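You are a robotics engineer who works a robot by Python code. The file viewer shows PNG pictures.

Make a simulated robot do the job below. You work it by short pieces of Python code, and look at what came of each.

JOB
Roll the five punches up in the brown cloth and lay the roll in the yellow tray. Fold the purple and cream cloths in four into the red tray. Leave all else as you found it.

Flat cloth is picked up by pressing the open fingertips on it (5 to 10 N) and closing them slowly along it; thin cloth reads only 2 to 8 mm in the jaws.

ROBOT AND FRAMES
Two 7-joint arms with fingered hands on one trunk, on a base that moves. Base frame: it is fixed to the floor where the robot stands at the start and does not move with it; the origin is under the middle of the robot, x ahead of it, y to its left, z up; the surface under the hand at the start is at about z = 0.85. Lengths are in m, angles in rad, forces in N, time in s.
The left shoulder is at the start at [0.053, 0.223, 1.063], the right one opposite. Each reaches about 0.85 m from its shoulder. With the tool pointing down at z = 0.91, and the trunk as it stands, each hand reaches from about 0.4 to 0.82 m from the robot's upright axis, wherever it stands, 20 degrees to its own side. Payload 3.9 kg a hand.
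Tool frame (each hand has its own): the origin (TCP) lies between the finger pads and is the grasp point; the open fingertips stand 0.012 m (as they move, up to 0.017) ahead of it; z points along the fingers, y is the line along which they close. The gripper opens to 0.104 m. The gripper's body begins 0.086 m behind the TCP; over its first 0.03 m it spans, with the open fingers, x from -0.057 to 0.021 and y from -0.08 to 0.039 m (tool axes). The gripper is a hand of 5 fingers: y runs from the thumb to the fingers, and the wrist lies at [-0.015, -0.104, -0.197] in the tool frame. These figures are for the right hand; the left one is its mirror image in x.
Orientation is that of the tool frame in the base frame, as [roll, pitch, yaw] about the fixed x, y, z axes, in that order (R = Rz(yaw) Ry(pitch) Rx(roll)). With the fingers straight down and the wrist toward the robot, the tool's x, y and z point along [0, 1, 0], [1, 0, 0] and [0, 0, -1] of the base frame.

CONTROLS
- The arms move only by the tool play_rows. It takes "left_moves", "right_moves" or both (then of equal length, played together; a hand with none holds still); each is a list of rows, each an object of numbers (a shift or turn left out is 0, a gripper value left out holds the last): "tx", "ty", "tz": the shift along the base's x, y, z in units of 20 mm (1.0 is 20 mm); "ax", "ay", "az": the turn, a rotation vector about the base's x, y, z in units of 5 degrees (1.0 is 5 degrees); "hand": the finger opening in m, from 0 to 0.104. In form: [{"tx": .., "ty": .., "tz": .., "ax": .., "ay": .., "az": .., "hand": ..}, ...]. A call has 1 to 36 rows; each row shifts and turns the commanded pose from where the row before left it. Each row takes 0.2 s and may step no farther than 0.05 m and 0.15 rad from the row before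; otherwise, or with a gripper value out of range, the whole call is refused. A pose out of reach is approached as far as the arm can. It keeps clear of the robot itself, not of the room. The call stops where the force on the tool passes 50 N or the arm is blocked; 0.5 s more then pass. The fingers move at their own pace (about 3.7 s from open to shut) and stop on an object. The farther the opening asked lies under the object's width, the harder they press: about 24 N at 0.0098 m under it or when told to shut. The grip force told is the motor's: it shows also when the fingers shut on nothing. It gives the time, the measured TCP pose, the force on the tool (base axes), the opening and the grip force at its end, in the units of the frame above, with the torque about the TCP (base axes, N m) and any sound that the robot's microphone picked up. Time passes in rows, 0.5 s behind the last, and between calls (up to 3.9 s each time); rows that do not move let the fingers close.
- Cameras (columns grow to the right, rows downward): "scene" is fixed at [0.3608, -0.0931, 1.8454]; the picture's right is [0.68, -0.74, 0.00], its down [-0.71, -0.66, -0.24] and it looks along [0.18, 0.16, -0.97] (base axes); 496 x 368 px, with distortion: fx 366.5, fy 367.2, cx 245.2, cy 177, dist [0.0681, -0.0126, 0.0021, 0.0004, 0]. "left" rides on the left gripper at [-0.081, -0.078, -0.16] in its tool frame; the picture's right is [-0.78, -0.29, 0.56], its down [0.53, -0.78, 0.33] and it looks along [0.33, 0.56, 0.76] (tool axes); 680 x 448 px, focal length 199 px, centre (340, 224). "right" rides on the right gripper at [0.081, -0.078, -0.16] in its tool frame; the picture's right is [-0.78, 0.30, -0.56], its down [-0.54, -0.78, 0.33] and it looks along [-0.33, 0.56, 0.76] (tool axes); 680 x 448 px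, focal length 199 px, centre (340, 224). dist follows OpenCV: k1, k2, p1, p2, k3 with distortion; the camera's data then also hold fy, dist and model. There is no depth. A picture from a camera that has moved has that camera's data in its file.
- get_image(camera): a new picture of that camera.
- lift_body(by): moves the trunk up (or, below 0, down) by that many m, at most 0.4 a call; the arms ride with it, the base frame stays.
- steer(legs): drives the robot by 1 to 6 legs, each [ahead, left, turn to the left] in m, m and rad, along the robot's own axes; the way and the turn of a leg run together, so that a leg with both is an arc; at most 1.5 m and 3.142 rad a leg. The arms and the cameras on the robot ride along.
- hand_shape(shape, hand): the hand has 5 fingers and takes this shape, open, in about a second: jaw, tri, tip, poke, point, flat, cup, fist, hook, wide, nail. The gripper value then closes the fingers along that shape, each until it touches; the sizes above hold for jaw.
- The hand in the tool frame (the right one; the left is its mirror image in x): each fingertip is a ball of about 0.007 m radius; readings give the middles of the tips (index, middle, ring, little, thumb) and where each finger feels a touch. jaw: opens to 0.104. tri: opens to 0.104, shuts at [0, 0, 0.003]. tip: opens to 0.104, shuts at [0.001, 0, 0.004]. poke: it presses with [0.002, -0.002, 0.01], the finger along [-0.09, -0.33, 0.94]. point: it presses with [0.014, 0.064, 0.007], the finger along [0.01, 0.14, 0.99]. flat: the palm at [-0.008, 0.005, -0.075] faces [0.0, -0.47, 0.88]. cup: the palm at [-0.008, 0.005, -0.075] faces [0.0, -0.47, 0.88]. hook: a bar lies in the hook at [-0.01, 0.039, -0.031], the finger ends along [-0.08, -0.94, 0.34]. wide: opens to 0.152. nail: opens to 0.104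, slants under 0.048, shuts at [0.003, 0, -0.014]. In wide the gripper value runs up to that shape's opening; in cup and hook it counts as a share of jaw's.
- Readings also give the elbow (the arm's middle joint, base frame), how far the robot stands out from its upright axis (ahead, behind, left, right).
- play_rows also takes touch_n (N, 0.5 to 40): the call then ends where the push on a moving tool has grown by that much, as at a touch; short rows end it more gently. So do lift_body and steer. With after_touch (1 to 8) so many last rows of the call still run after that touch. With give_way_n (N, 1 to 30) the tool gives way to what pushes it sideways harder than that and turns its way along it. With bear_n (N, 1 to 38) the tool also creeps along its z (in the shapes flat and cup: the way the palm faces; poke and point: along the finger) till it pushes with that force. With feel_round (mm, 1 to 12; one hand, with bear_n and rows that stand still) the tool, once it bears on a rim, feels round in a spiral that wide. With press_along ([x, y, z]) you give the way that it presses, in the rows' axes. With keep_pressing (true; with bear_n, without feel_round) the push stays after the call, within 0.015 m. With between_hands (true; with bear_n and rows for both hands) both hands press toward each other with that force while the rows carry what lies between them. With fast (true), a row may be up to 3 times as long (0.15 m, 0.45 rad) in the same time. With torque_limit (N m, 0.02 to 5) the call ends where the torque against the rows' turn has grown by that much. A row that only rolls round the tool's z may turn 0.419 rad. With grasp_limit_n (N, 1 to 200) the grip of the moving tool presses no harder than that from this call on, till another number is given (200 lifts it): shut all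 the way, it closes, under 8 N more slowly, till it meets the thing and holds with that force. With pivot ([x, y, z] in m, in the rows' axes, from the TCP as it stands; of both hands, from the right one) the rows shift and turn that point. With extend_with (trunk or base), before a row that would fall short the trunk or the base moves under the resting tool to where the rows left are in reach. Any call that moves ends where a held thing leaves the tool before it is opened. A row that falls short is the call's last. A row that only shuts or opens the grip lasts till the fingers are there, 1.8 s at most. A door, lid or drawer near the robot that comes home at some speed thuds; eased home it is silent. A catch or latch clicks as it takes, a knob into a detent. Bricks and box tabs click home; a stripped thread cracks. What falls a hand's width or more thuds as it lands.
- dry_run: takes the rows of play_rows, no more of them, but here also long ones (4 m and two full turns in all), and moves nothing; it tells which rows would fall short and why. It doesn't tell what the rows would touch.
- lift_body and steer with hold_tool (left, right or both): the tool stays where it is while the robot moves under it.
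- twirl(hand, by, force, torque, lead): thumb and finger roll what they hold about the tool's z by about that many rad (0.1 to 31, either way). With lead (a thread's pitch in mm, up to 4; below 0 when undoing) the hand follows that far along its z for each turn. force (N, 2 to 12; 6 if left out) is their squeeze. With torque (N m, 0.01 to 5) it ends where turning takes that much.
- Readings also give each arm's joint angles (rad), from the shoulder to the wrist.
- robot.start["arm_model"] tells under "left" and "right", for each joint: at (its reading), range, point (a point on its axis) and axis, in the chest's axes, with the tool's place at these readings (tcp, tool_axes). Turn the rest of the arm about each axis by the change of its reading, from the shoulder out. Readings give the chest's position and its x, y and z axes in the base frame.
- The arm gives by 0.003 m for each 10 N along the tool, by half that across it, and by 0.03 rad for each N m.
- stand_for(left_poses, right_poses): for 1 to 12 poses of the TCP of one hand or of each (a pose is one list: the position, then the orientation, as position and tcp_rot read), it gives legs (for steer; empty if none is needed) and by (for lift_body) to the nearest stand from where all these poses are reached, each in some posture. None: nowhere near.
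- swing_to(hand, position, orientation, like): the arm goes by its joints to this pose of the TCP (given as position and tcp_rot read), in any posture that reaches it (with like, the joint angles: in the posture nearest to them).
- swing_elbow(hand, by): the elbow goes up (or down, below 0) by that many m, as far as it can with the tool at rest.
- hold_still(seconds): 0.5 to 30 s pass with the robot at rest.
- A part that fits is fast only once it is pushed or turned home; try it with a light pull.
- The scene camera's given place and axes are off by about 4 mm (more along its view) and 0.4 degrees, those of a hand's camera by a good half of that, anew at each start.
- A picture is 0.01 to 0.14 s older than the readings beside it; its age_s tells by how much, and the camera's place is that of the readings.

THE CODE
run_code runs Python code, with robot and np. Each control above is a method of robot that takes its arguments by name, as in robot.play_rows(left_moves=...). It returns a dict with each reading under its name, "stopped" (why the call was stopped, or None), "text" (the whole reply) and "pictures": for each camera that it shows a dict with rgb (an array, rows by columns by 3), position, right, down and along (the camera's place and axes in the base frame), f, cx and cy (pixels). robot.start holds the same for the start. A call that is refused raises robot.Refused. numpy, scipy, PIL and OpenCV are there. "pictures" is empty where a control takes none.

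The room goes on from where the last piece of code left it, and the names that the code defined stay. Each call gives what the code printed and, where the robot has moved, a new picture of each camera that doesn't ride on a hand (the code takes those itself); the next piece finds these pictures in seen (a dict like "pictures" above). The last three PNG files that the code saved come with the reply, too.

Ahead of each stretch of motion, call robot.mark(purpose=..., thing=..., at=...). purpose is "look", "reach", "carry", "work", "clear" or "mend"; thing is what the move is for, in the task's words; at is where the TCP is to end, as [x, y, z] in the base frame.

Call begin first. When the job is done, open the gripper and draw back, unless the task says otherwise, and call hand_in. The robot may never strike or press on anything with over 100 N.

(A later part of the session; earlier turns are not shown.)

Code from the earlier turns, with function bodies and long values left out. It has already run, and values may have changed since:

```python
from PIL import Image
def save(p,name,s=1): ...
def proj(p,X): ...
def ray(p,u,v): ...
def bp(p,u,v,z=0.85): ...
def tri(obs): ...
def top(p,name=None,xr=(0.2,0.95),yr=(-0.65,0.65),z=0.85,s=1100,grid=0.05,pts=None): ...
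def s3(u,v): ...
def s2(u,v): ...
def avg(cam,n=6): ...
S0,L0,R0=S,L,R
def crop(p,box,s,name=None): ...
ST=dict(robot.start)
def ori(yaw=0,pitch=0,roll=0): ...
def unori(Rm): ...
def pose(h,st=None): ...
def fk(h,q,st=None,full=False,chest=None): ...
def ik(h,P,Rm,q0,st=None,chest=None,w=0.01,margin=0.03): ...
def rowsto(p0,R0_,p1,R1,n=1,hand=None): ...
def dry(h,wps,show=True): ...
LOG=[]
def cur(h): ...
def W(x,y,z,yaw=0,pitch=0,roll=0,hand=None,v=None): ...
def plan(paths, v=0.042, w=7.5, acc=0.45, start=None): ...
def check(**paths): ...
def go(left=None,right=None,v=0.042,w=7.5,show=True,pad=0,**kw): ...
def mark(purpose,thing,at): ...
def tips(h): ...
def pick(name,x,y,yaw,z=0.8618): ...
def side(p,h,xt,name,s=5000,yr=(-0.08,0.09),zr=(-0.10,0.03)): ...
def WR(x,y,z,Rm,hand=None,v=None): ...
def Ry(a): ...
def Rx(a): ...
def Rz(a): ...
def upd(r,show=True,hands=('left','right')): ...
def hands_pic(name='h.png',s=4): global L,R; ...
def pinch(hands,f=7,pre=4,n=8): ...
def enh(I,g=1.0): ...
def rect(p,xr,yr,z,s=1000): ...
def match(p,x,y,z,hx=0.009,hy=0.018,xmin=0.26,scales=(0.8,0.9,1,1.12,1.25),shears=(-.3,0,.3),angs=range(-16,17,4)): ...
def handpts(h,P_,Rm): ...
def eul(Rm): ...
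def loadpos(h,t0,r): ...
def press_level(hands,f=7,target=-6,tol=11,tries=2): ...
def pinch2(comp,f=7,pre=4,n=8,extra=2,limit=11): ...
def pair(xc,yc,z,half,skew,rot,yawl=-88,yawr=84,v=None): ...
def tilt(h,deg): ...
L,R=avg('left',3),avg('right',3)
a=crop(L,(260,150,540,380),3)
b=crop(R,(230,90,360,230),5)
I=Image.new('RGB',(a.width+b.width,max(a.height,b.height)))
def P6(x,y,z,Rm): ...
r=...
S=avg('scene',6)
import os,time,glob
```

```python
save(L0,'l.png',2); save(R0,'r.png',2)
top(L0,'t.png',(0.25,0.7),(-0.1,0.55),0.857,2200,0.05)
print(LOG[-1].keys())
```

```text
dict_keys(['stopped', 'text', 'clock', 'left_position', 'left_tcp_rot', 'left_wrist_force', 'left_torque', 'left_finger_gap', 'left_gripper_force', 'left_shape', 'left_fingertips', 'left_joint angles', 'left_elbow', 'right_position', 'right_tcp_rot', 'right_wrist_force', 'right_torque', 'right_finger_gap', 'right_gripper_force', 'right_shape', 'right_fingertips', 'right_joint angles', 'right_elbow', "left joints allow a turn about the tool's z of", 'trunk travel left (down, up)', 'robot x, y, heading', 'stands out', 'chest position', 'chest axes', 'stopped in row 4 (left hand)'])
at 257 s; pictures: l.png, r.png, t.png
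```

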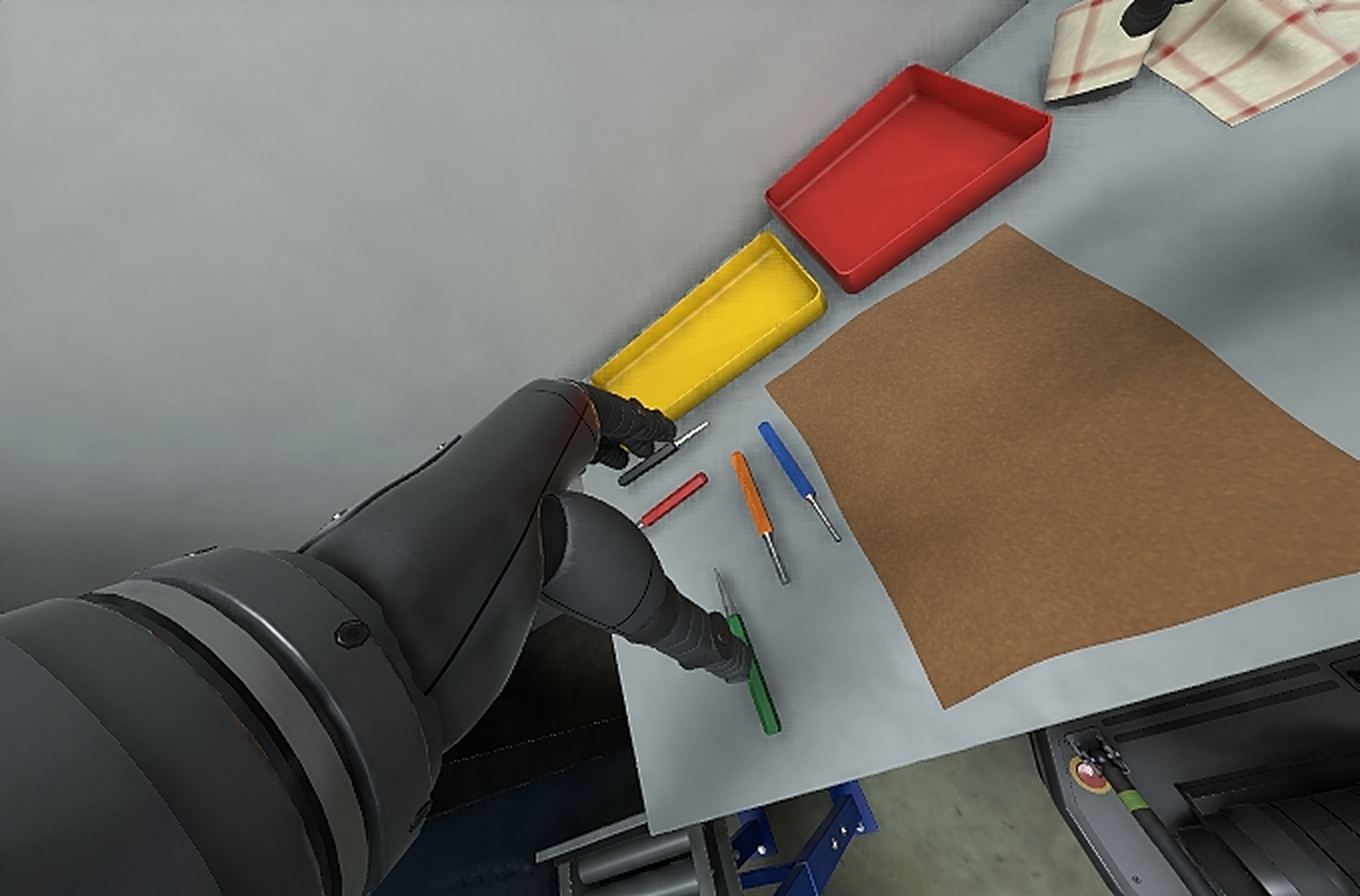

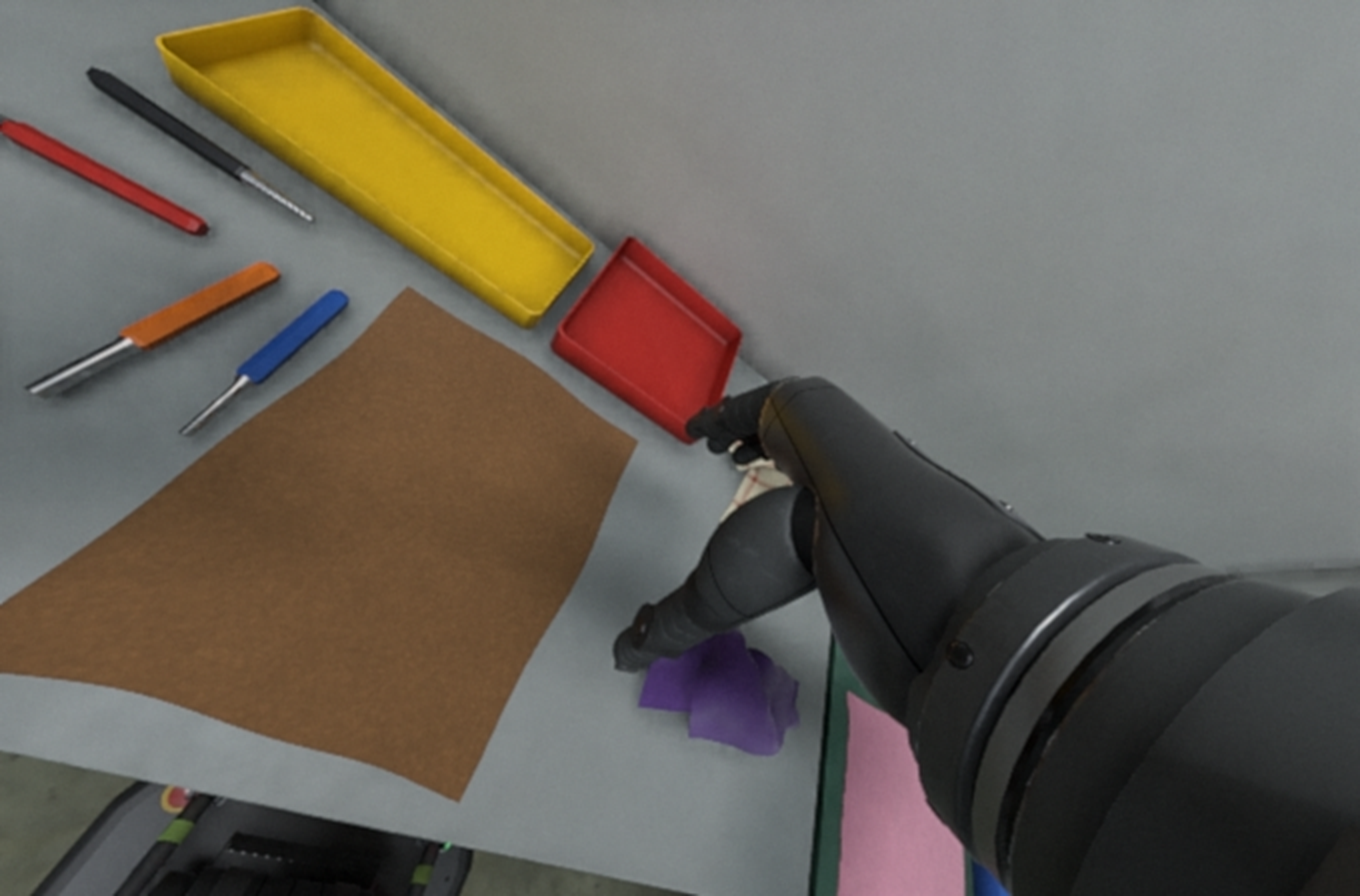

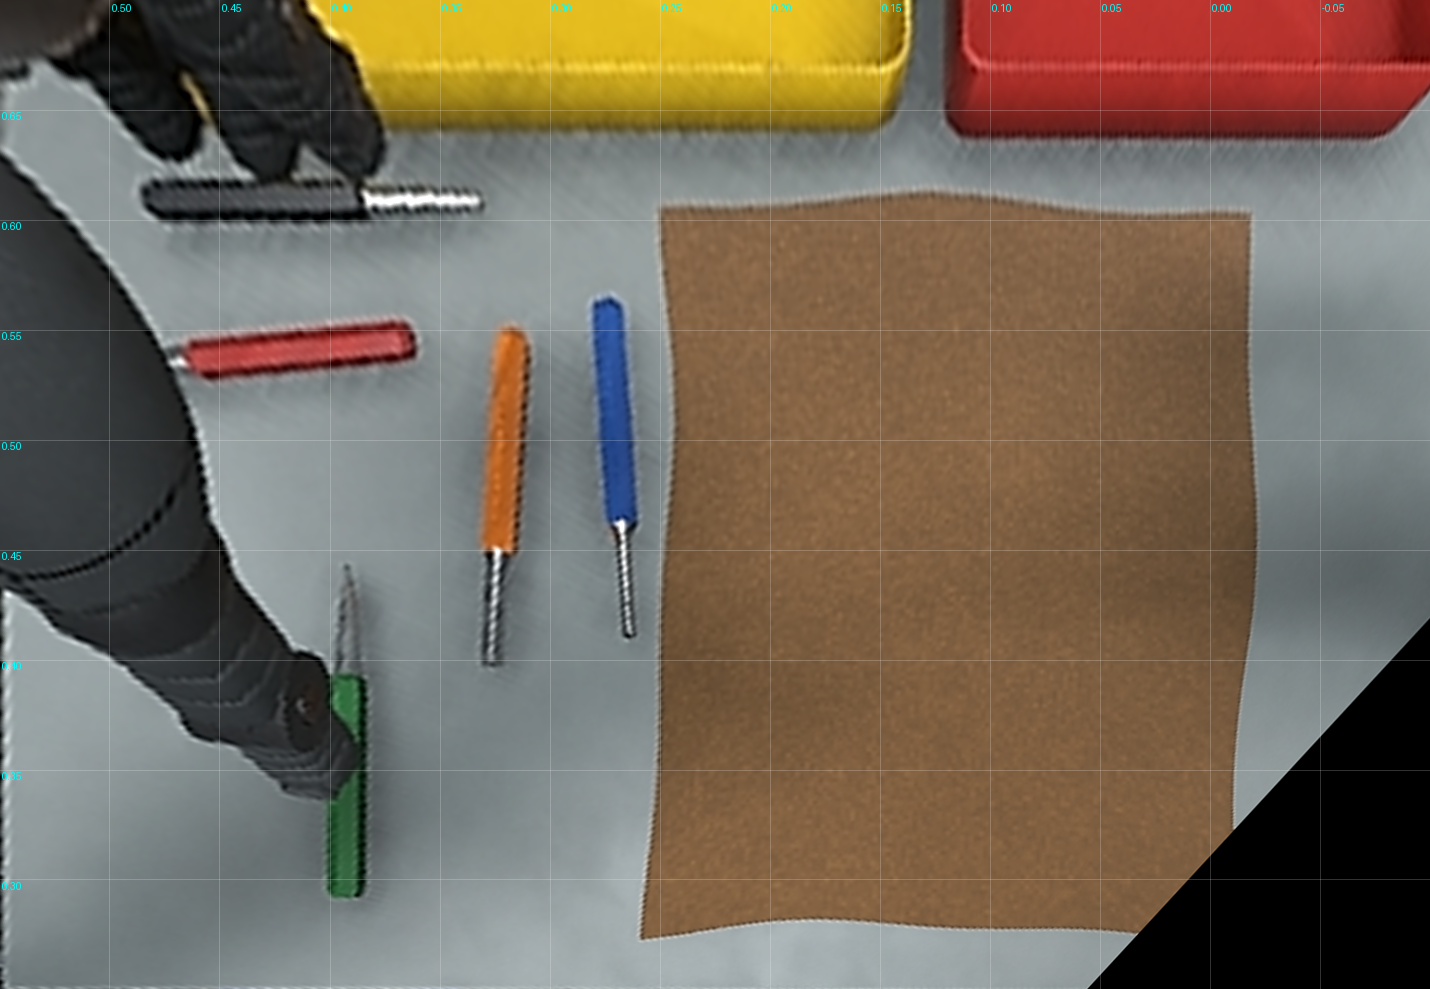

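```python
L,R=avg('left',4),avg('right',4); S=avg('scene',6)
ims=[top(p,None,(0.42,0.66),(-0.06,0.30),0.858,2000,0.02) for p in (L,R,S)]
I=Image.new('RGB',(ims[0].width*2,ims[0].height*2))
I.paste(ims[0],(0,0)); I.paste(ims[1],(ims[0].width,0)); I.paste(ims[2],(0,ims[0].height)); I.save('t.png')
```

```text
at 257 s; pictures: t.png
```

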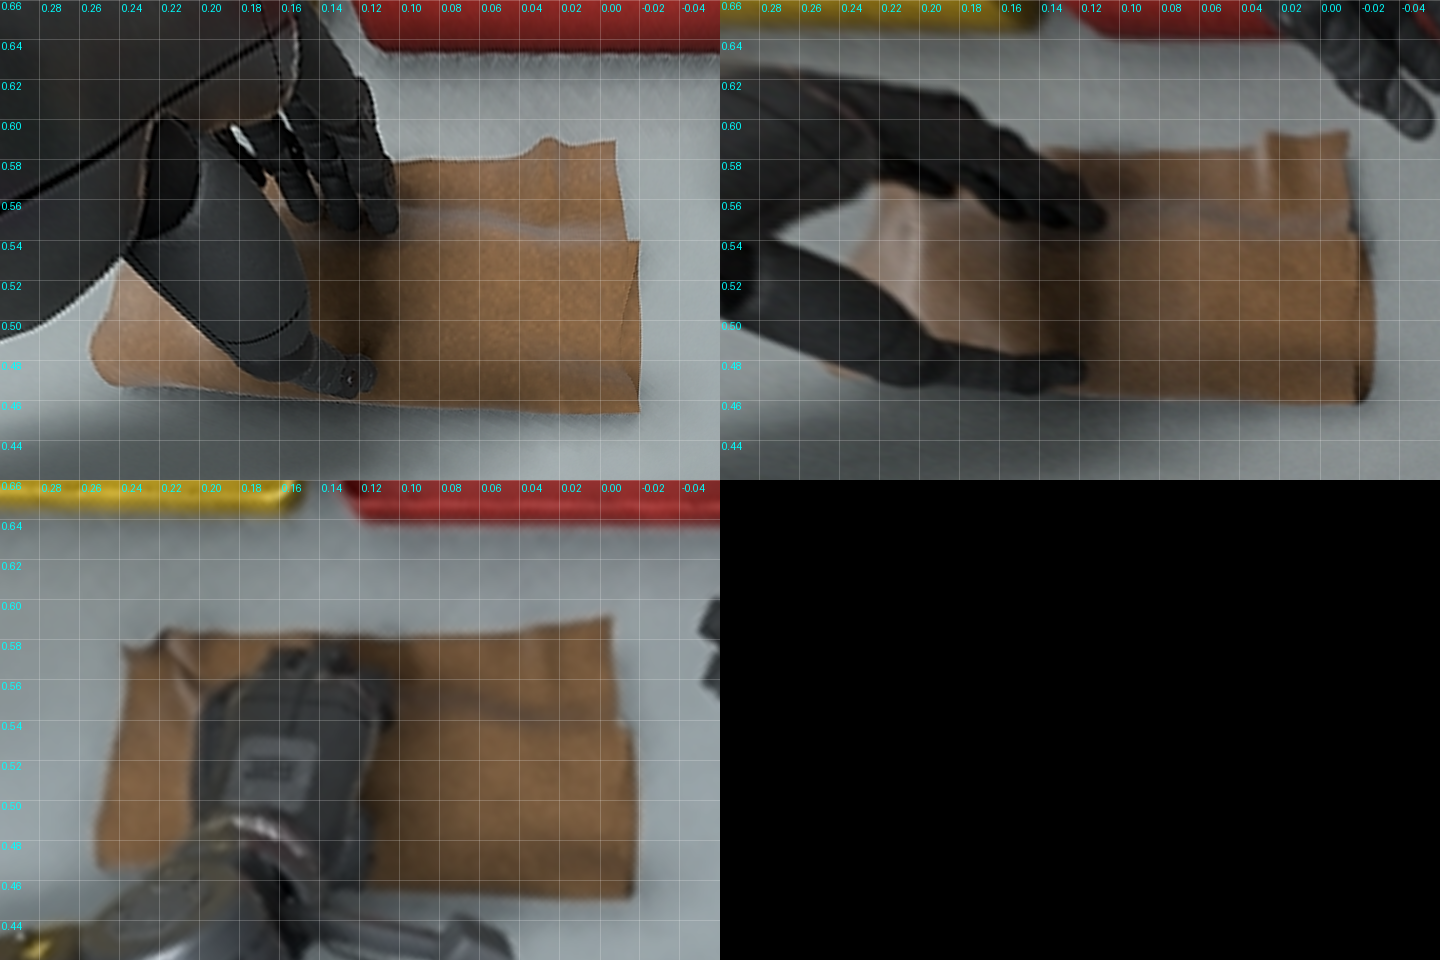

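```python
def look2(name='h.png'):
    global L,R
    L,R=avg('left',3),avg('right',3)
    a=crop(L,(260,150,540,380),3); b=crop(R,(230,90,360,230),5)
    I=Image.new('RGB',(a.width+b.width,max(a.height,b.height))); I.paste(enh(a),(0,0)); I.paste(enh(b),(a.width,0)); I.save(name)
mark('mend','roll of brown cloth',[0.505,0.108,0.861])
r=go([W(0.505,0.108,0.884,-4,0,0,hand=0.104,v=0.001),W(0.505,0.108,0.8845,-4,0,0,hand=0.104,v=0.0005)],show=True)
r=go([W(0.505,0.108,0.870,-4,0,0),W(0.505,0.108,0.8605,-4,0,0,v=0.005)],touch_n=6)
if cur('left')[2]<0.864:
    r=robot.play_rows(left_moves=[dict(hand=0.0) for i in range(8)],bear_n=3,grasp_limit_n=24); upd(r,hands=['left'])
    print(ST['left_fingertips'])
    r=robot.play_rows(left_moves=[dict(tz=0.1) for i in range(3)]+[{} for i in range(4)]); upd(r,hands=['left'])
    print(ST['left_fingertips'])
look2()
```

```text
t=258.2 left [0.5043 0.1087 0.8835] [-4.4  0.3 -0.2] F [0.2, 0.1, -0.4] gap 0.1025 grip 0.2 []
 t=259.8 left [0.5052 0.1077 0.8611] [-3.9 -0.2  0.2] F [0.0, 0.1, 1.4] gap 0.1025 grip 0.0 []
 t=263.3 left [0.5046 0.1073 0.8612] [-4.1 -0.3  0.2] F [-0.6, -0.4, 3.1] gap 0.0758 grip 23.9 [('left_touch', [[-0.0069, 0.0384, 0.0039], None, None, None, [-0.0009, -0.0394, 0.0033]])]
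[[-0.0071, 0.0443, 0.0038], [0.0118, 0.0456, 0.0032], [0.0277, 0.0437, 0.0001], [0.0434, 0.0414, -0.012], [-0.0016, -0.0462, 0.0036]]
 t=264.8 left [0.5047 0.1074 0.8707] [-3.9 -0.3  0.1] F [-1.2, 0.3, 7.8] gap 0.0729 grip 24.0 [('left_touch', [None, None, None, None, [-0.0009, -0.0386, 0.0055]])]
[[-0.0071, 0.0443, 0.0038], [0.0107, 0.0448, 0.0042], [0.0281, 0.0418, -0.0002], [0.0435, 0.04, -0.0116], [-0.0016, -0.0436, 0.0024]]
at 265 s; pictures: scene, h.png
```

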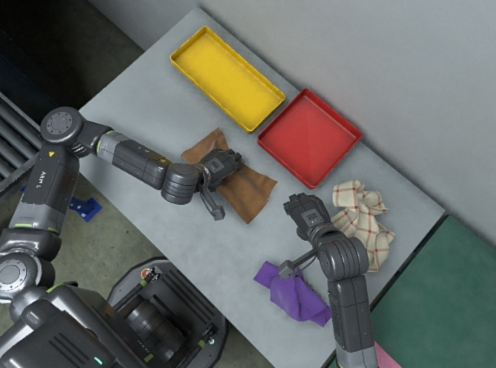

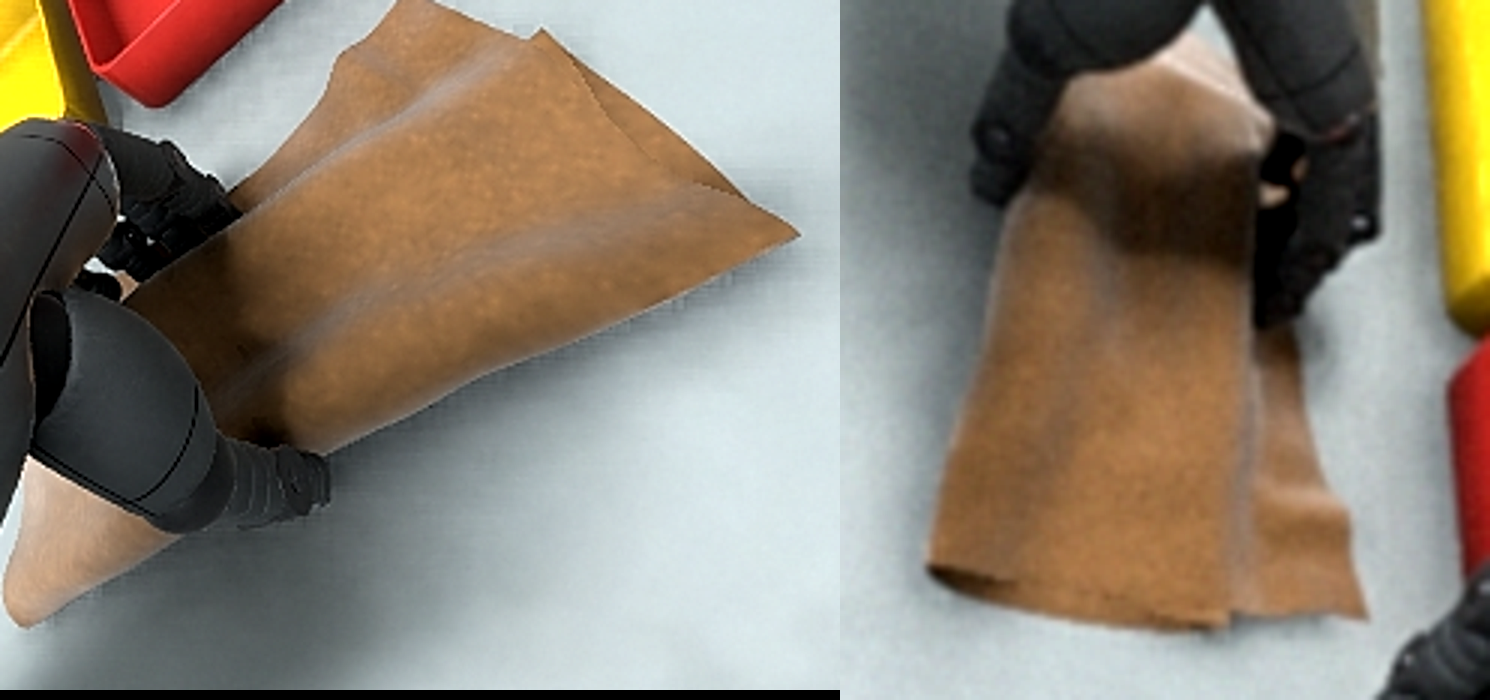

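```python
print('after a side step:'); 
check(left=[W(0.52,0.2,0.96,-4),W(0.72,0.2,0.96,-4),W(0.72,0.2,0.885,-4)],right=[W(0.52,0.0,0.96,0),W(0.72,0.005,0.96,0),W(0.72,0.005,0.885,0)])
pl=[W(0.505,0.1075,0.866,-4,0,0,hand=0.104,v=0.001),W(0.505,0.108,0.895,-4,0,0,v=0.015),W(0.512,0.20,0.905,-4,0,0),W(0.512,0.218,0.888,-4,0,0)]
pr=[W(0.53,-0.11,0.955,62,0,0,hand=0.104),W(0.525,-0.10,0.95,52,0,0),W(0.503,-0.02,0.915,10,0,0),W(0.499,0.004,0.888,1,0,0)]
ok=check(left=pl,right=pr)
check(left=pl+[W(0.512,0.218,0.861,-4),W(0.512,0.208,0.861,-4),W(0.512,0.20,0.93,-4)],right=pr+[W(0.499,0.004,0.861,1),W(0.499,0.014,0.861,1),W(0.499,0.02,0.93,1)])
```

```text
after a side step:
17 rows: every row is in reach
16 rows: every row is in reach
18 rows: every row is in reach
at 265 s; pictures: scene
```

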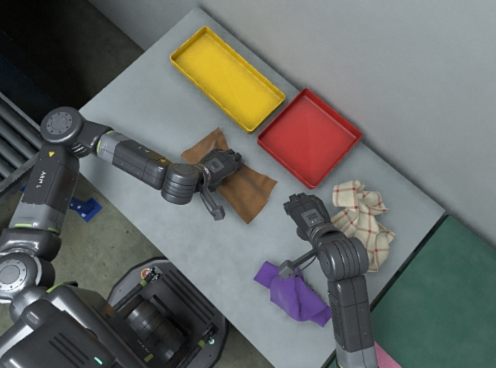

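```python
mark('mend','roll of brown cloth',[0.512,0.218,0.888])
r=go(pl,pr)
def tipsW(h):
    P_,Rm=pose(h); return [P_+Rm@np.array(t) for t in ST[h+'_fingertips']]
def two_top(xr,yr,z,s=2000,grid=0.02,scene=True,pts=None,name='t.png'):
    global L,R,S
    L,R=avg('left',4),avg('right',4); S=avg('scene',6)
    if pts is None: pts=[q for h in ('left','right') for q in tipsW(h)]
    ims=[top(p,None,xr,yr,z,s,grid,pts=pts) for p in ((L,R,S) if scene else (L,R))]
    w,h_=ims[0].size
    I=Image.new('RGB',(w*2,h_*(2 if scene else 1)))
    for i,im in enumerate(ims): I.paste(im,((i%2)*w,(i//2)*h_))
    I.save(name)
two_top((0.42,0.66),(-0.06,0.30),0.856)
save(R,'r.png',2); save(L,'l.png',2)
```

```text
t=269.7 left [0.512  0.2178 0.8835] [-3.9  0.3 -0.2] F [0.3, -0.1, -0.4] gap 0.093 grip 0.1 []
 t=269.7 right [0.4992 0.0038 0.8879] [ 1.   0.  -0.2] F [-0.1, 0.2, 0.1] gap 0.0976 grip 0.1 []
at 276 s; pictures: scene, t.png, r.png, l.png
```

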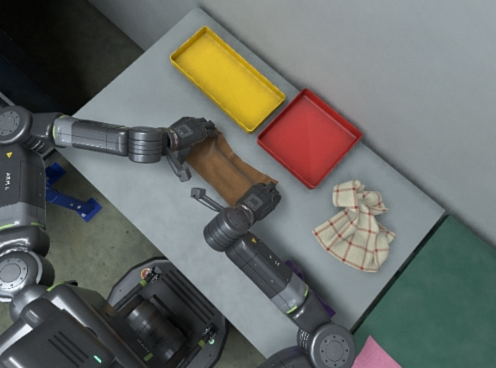

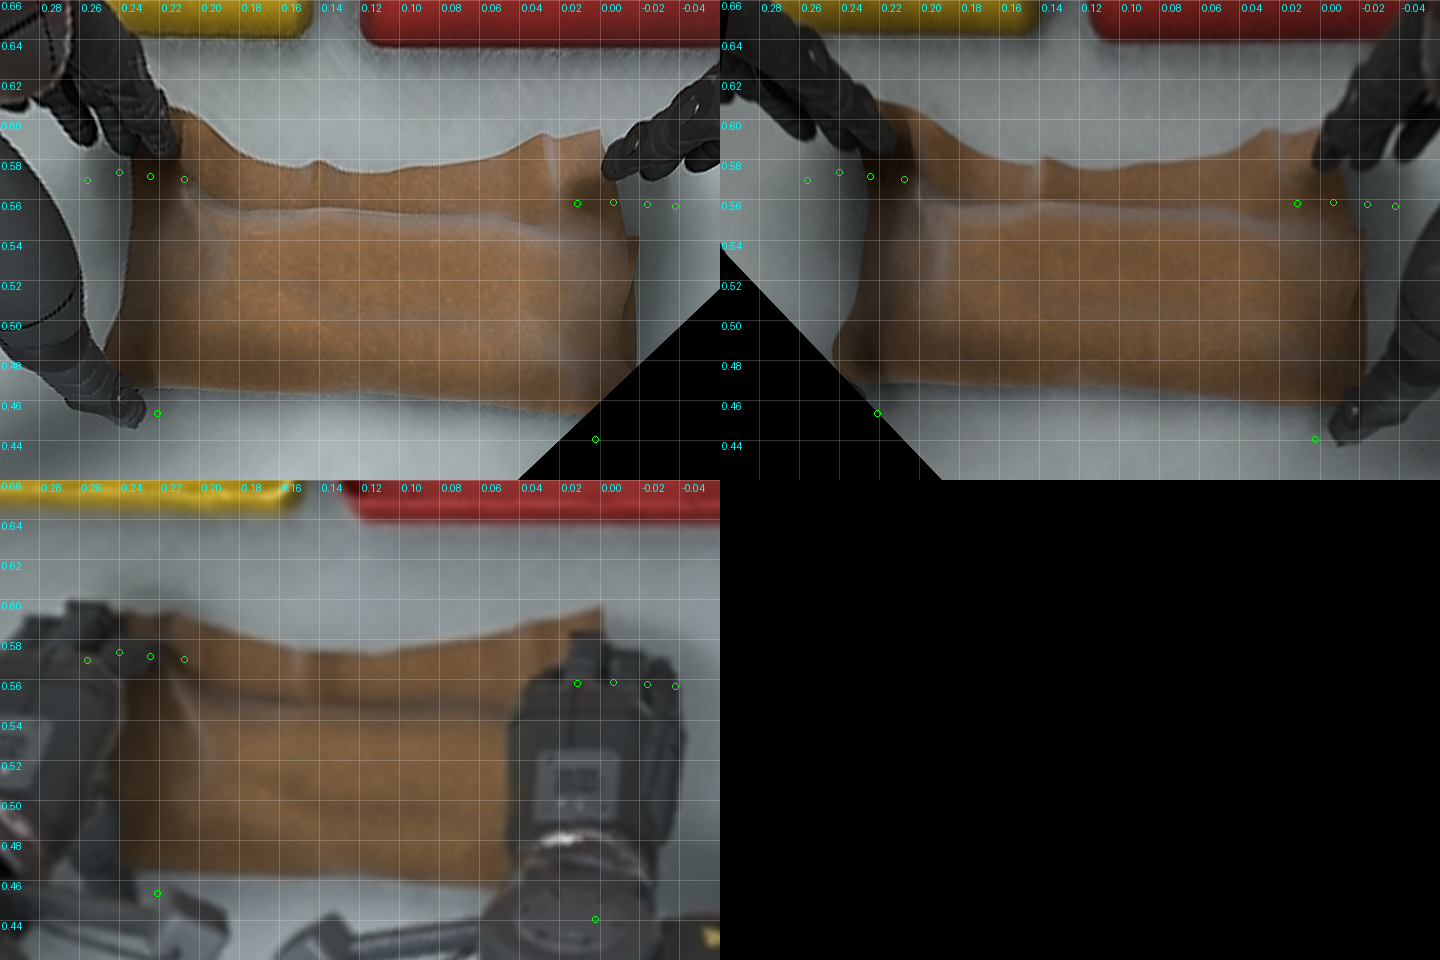

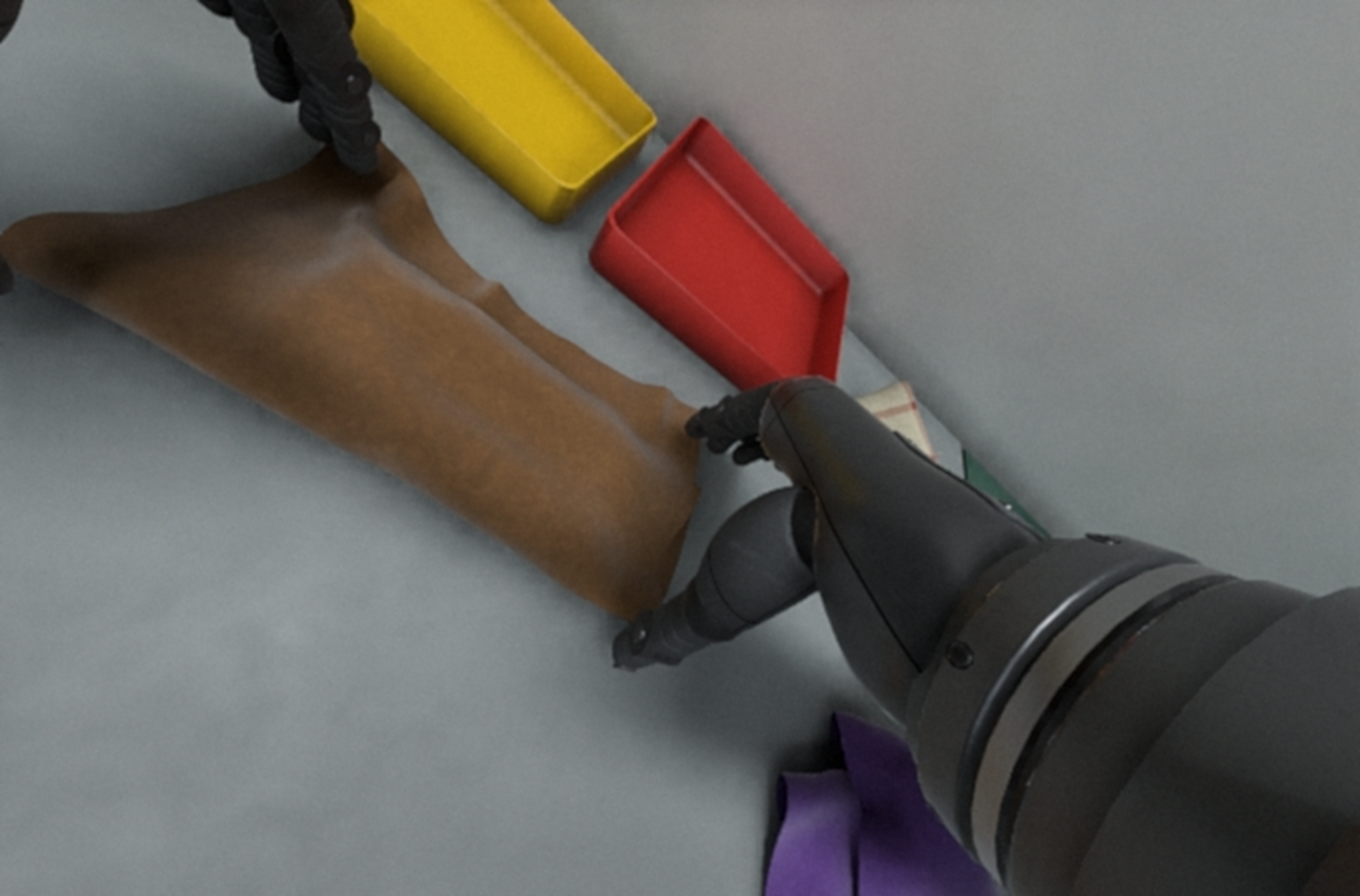

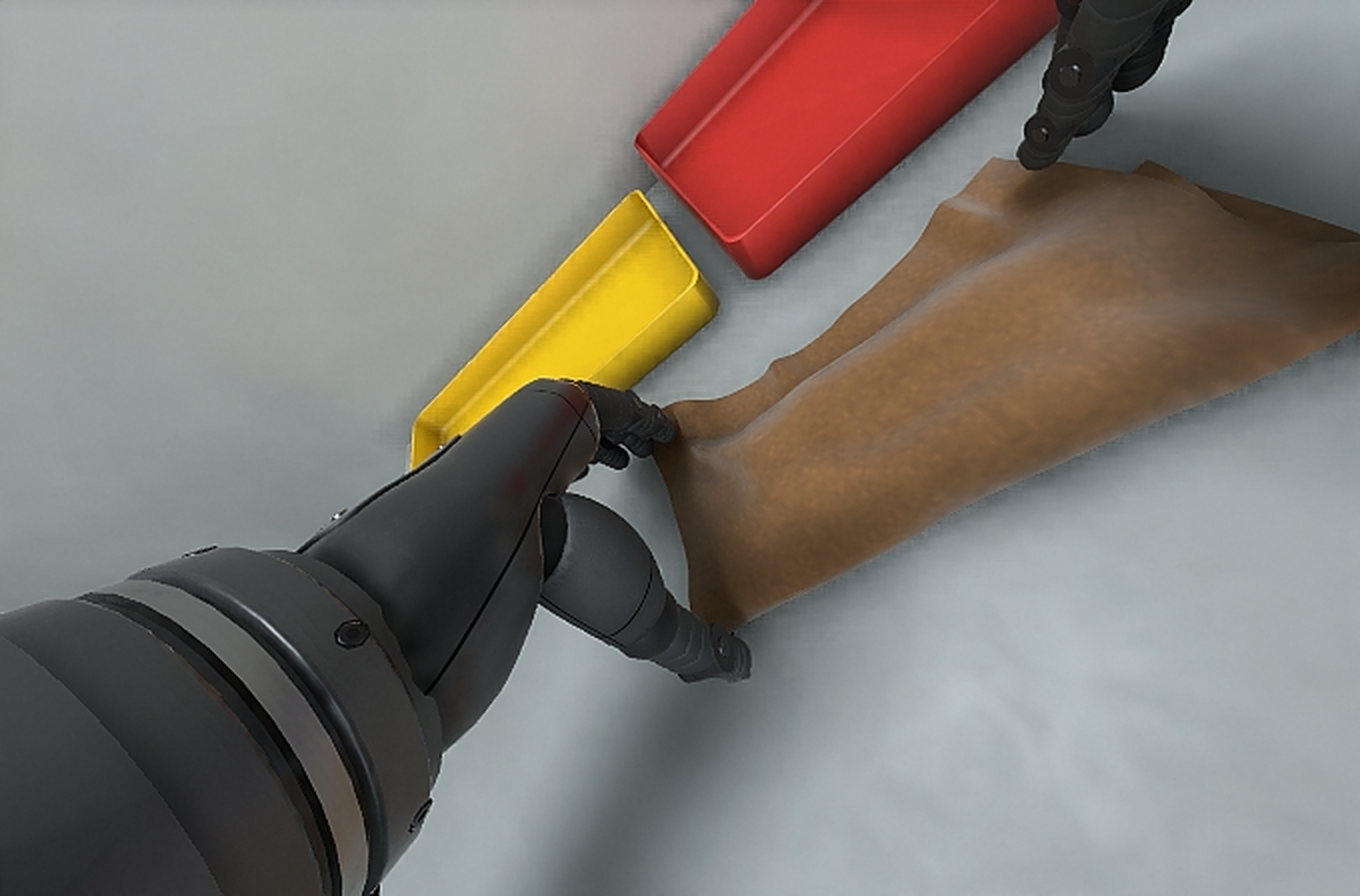

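```python
mark('mend','roll of brown cloth',[0.512,0.221,0.861])
r=go([W(0.513,0.221,0.872,-3,0,0),W(0.513,0.221,0.8615,-3,0,0,v=0.005)],[W(0.501,0.004,0.872,1,0,0),W(0.501,0.004,0.8615,1,0,0)],touch_n=6)
if cur('left')[2]<0.8645 and cur('right')[2]<0.8645:
    r=pinch2({'left':(0.008,-0.004),'right':(0.0,0.006)},f=5,pre=3,n=18,extra=3,limit=20)
def look3(name='h.png'):
    global L,R
    L,R=avg('left',3),avg('right',3)
    a=crop(L,(270,110,600,350),3); b=crop(R,(80,110,410,350),3)
    I=Image.new('RGB',(a.width,a.height*2)); I.paste(enh(a),(0,0)); I.paste(enh(b),(0,a.height)); I.save(name)
look3()
```

```text
t=277.8 left [0.5132 0.2211 0.8619] [-3.4 -0.   0.1] F [0.5, -0.1, 0.1] gap 0.093 grip 0.0 []
 t=277.8 right [0.5007 0.0039 0.8621] [ 1.   0.  -0.2] F [0.1, 0.3, 0.3] gap 0.0976 grip 0.0 []
 t=287.1 left [0.5212 0.2175 0.8619] [-2.9 -0.   0.3] F [-0.8, 0.6, 5.3] gap 0.0 grip 19.9 []
 t=287.1 right [0.5013 0.0102 0.8629] [ 0.9 -0.1  0.1] F [0.2, -1.4, 5.8] gap 0.0 grip 19.9 []
left [[-0.0075, 0.0027, 0.0037], [0.0096, -0.0036, 0.0026], [0.0272, -0.0007, 0.0003], [0.0424, 0.0408, -0.0116], [0.0017, -0.0082, 0.003]]
right [[0.0071, 0.0078, 0.0041], [-0.011, 0.0058, 0.0039], [-0.028, 0.0011, -0.0003], [-0.0432, 0.0021, -0.0121], [0.0011, -0.0089, 0.0032]]
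at 288 s; pictures: scene, h.png
```

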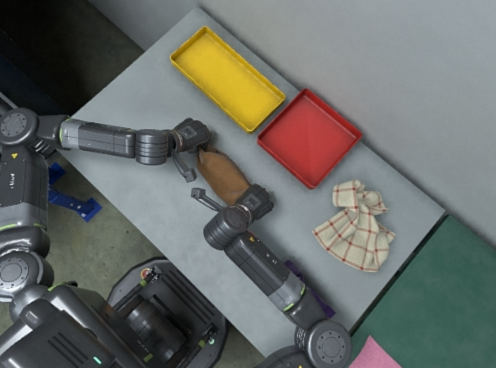

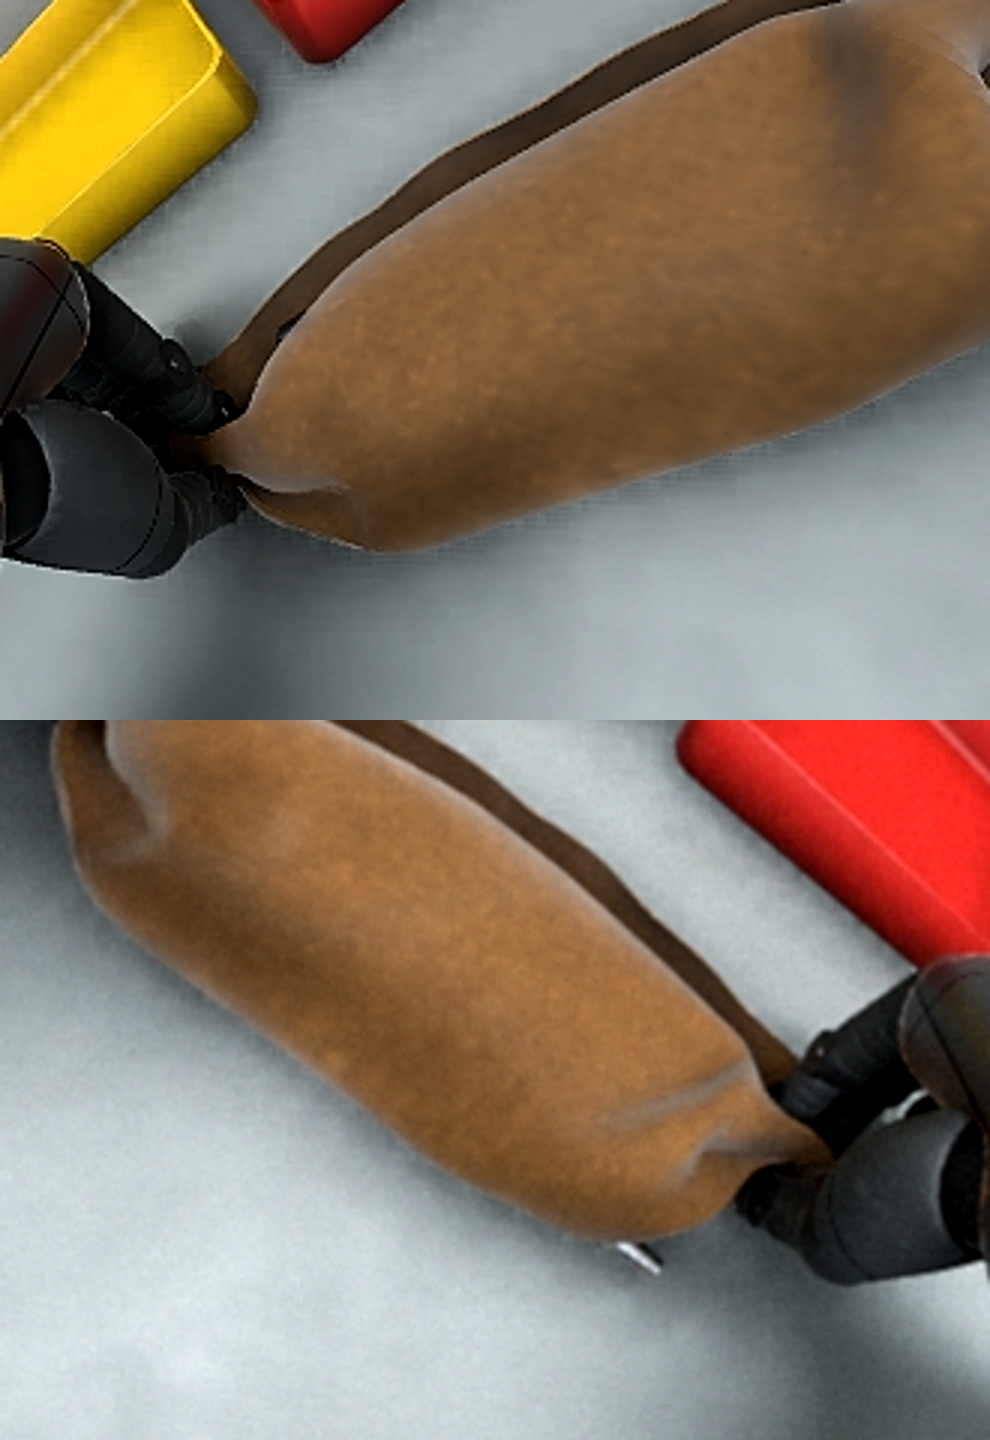

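```python
L,R=avg('left',6),avg('right',6)
a=crop(L,(310,190,430,310),6); b=crop(R,(250,200,370,320),6)
I=Image.new('RGB',(a.width*2,a.height)); I.paste(enh(a),(0,0)); I.paste(enh(b),(a.width,0)); I.save('h.png')
two_top((0.42,0.62),(-0.04,0.28),0.857,s=2300)
print(bp(R,80+660/3,110+(1268-720)/3,0.857), bp(R,80+615/3,110+(1243-720)/3,0.857), bp(L,270+285/3,110+330/3,0.862))
```

```text
[0.46168707 0.0285399  0.857     ] [0.46206338 0.04339432 0.857     ] [0.54486035 0.17903013 0.862     ]
at 288 s; pictures: h.png, t.png
```

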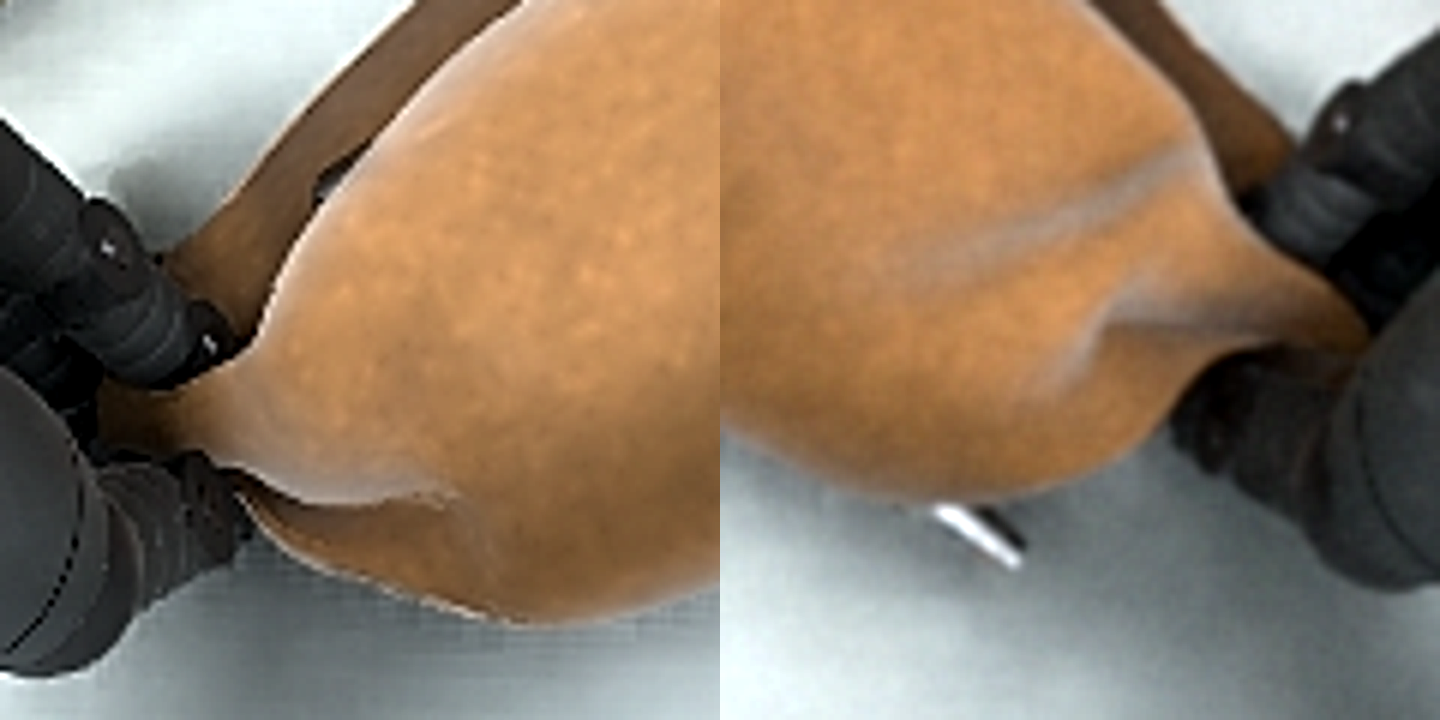

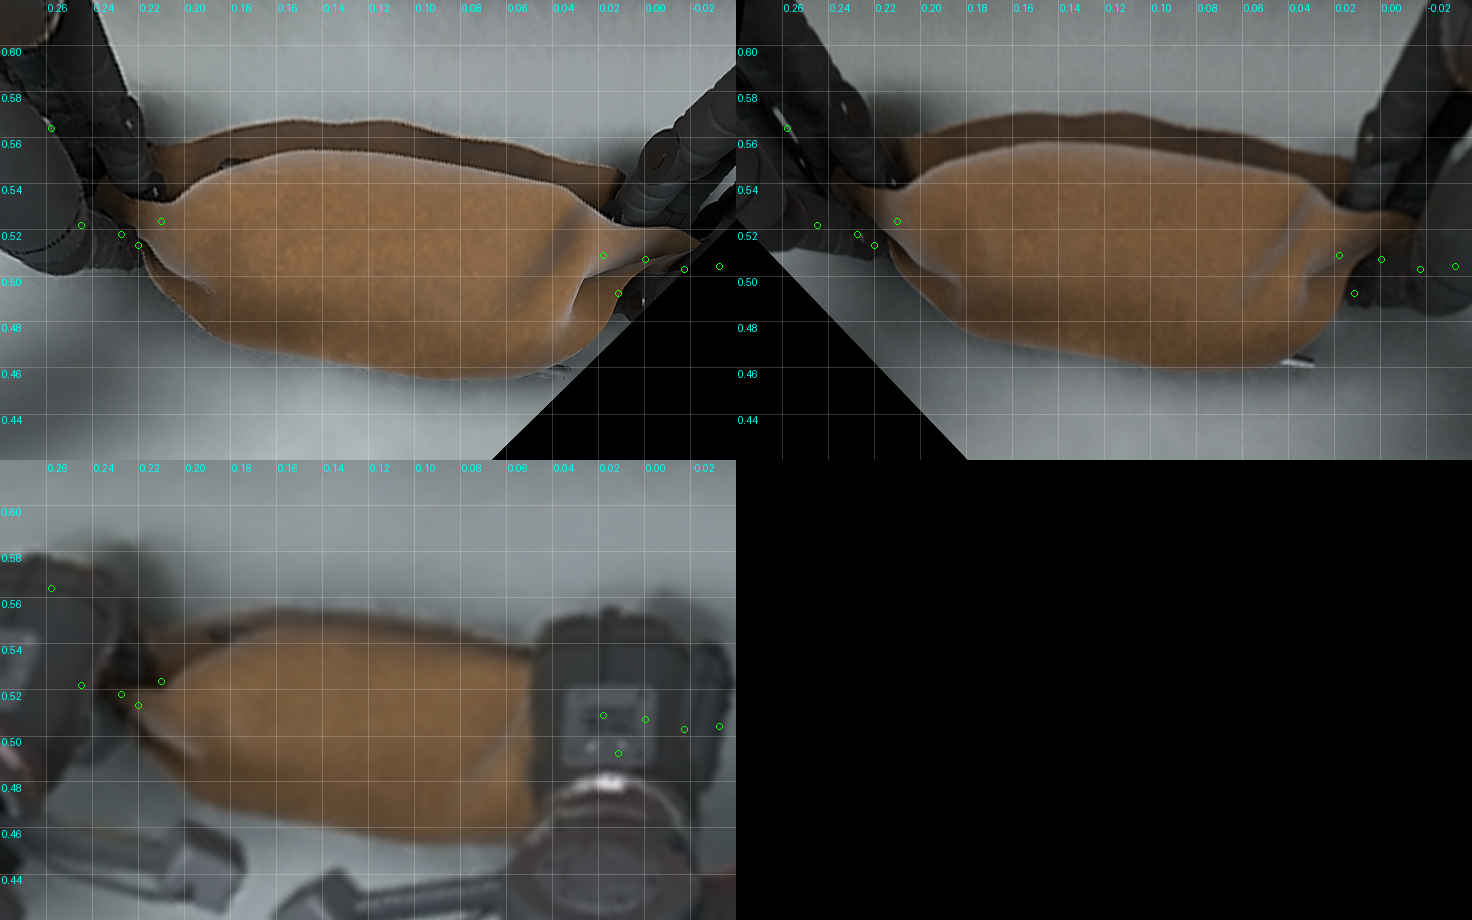

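```python
cl,cr=cur('left'),cur('right')
mark('carry','roll of brown cloth',[0.521,0.2175,0.90])
r=go([W(cl[0],cl[1],0.904,cl[3],0,0,v=0.006)],[W(cr[0],cr[1],0.904,cr[3],0,0)],pad=3)
print(ST['left_mean force'],ST['right_mean force'],ST['left_fingertips'],ST['right_fingertips'])
look3()
```

```text
t=289.9 left [0.5217 0.2178 0.9008] [-2.9 -0.1  0. ] F [-0.2, -1.9, -2.0] gap 0.0 grip 19.7 []
 t=289.9 right [0.5014 0.0115 0.9011] [1.  0.1 0. ] F [0.0, 1.5, -2.8] gap 0.0 grip 19.5 []
[-1.78, 0.4, -2.68] [-0.19, 1.71, -2.96] [[-0.0059, 0.0051, 0.0053], [0.0102, -0.0021, 0.0036], [0.0272, -0.0007, 0.0003], [0.0424, 0.0408, -0.0116], [0.0015, -0.0058, 0.0018]] [[0.0068, 0.0092, 0.0042], [-0.011, 0.0058, 0.0039], [-0.028, 0.0011, -0.0003], [-0.0432, 0.0021, -0.0121], [0.0015, -0.0073, 0.0033]]
at 293 s; pictures: scene, h.png
```

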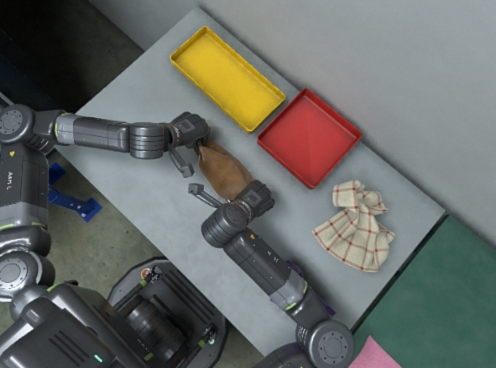

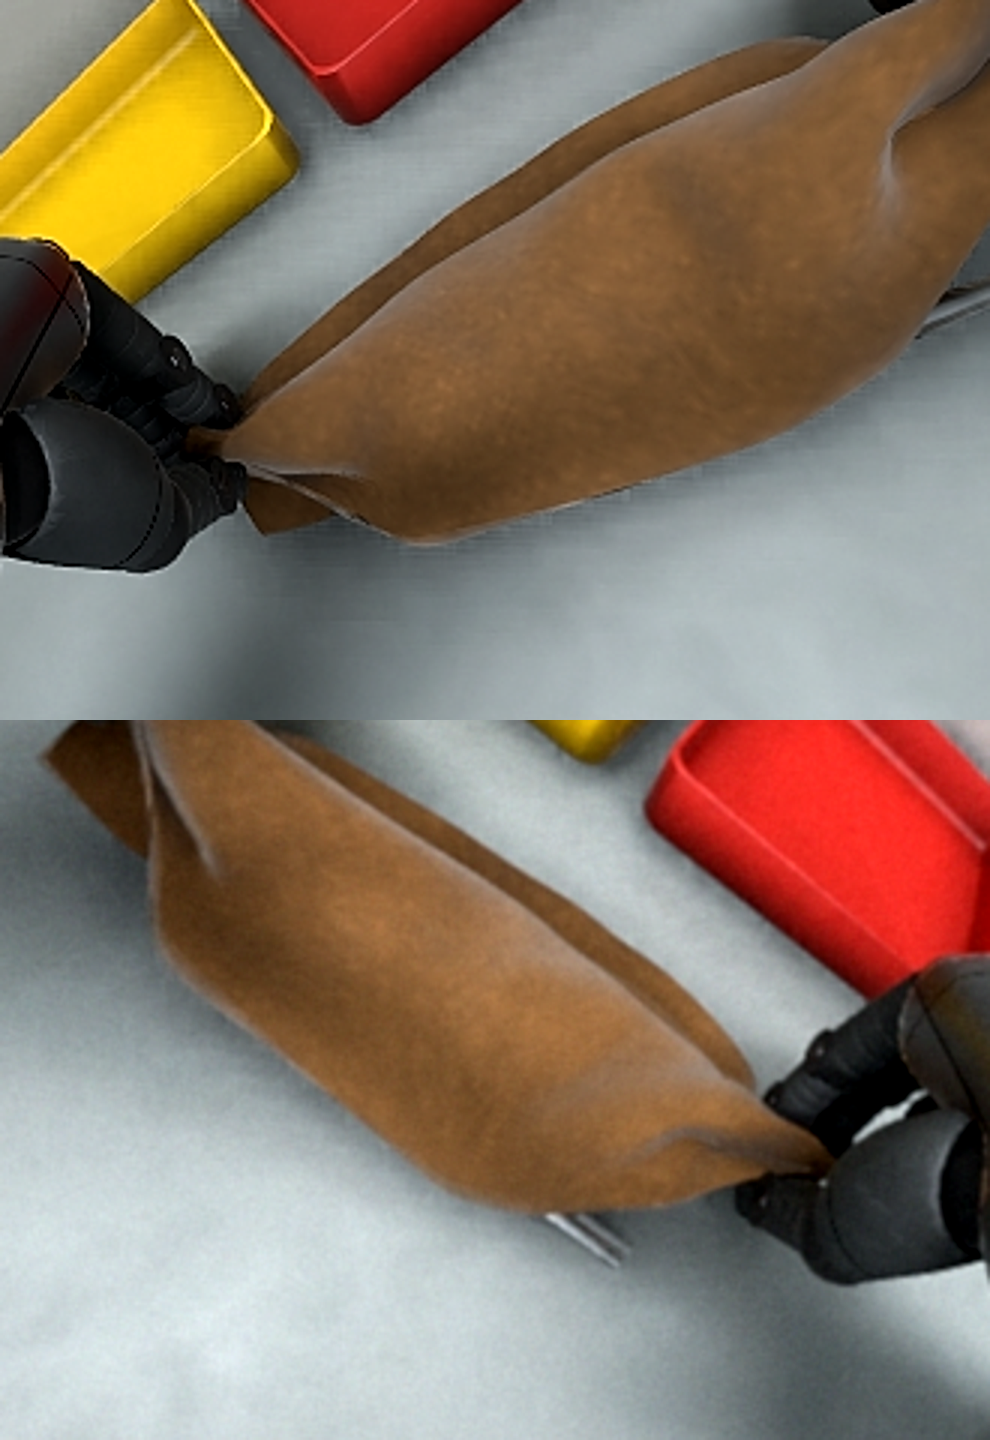

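```python
L,R=avg('left',6),avg('right',6); S=avg('scene',8)
a=crop(L,(320,200,440,320),6); b=crop(R,(70,70,190,190),6)
c=crop(L,(530,100,680,250),4.8) if False else crop(L,(530,110,650,230),6); d=crop(R,(230,200,350,320),6)
I=Image.new('RGB',(1440,1440))
for i,im in enumerate([a,b,c,d]): I.paste(enh(im),((i%2)*720,(i//2)*720))
I.save('h.png')
crop(S,(160,110,290,230),8,'s.png')
```

```text
at 302 s; pictures: h.png, s.png
```

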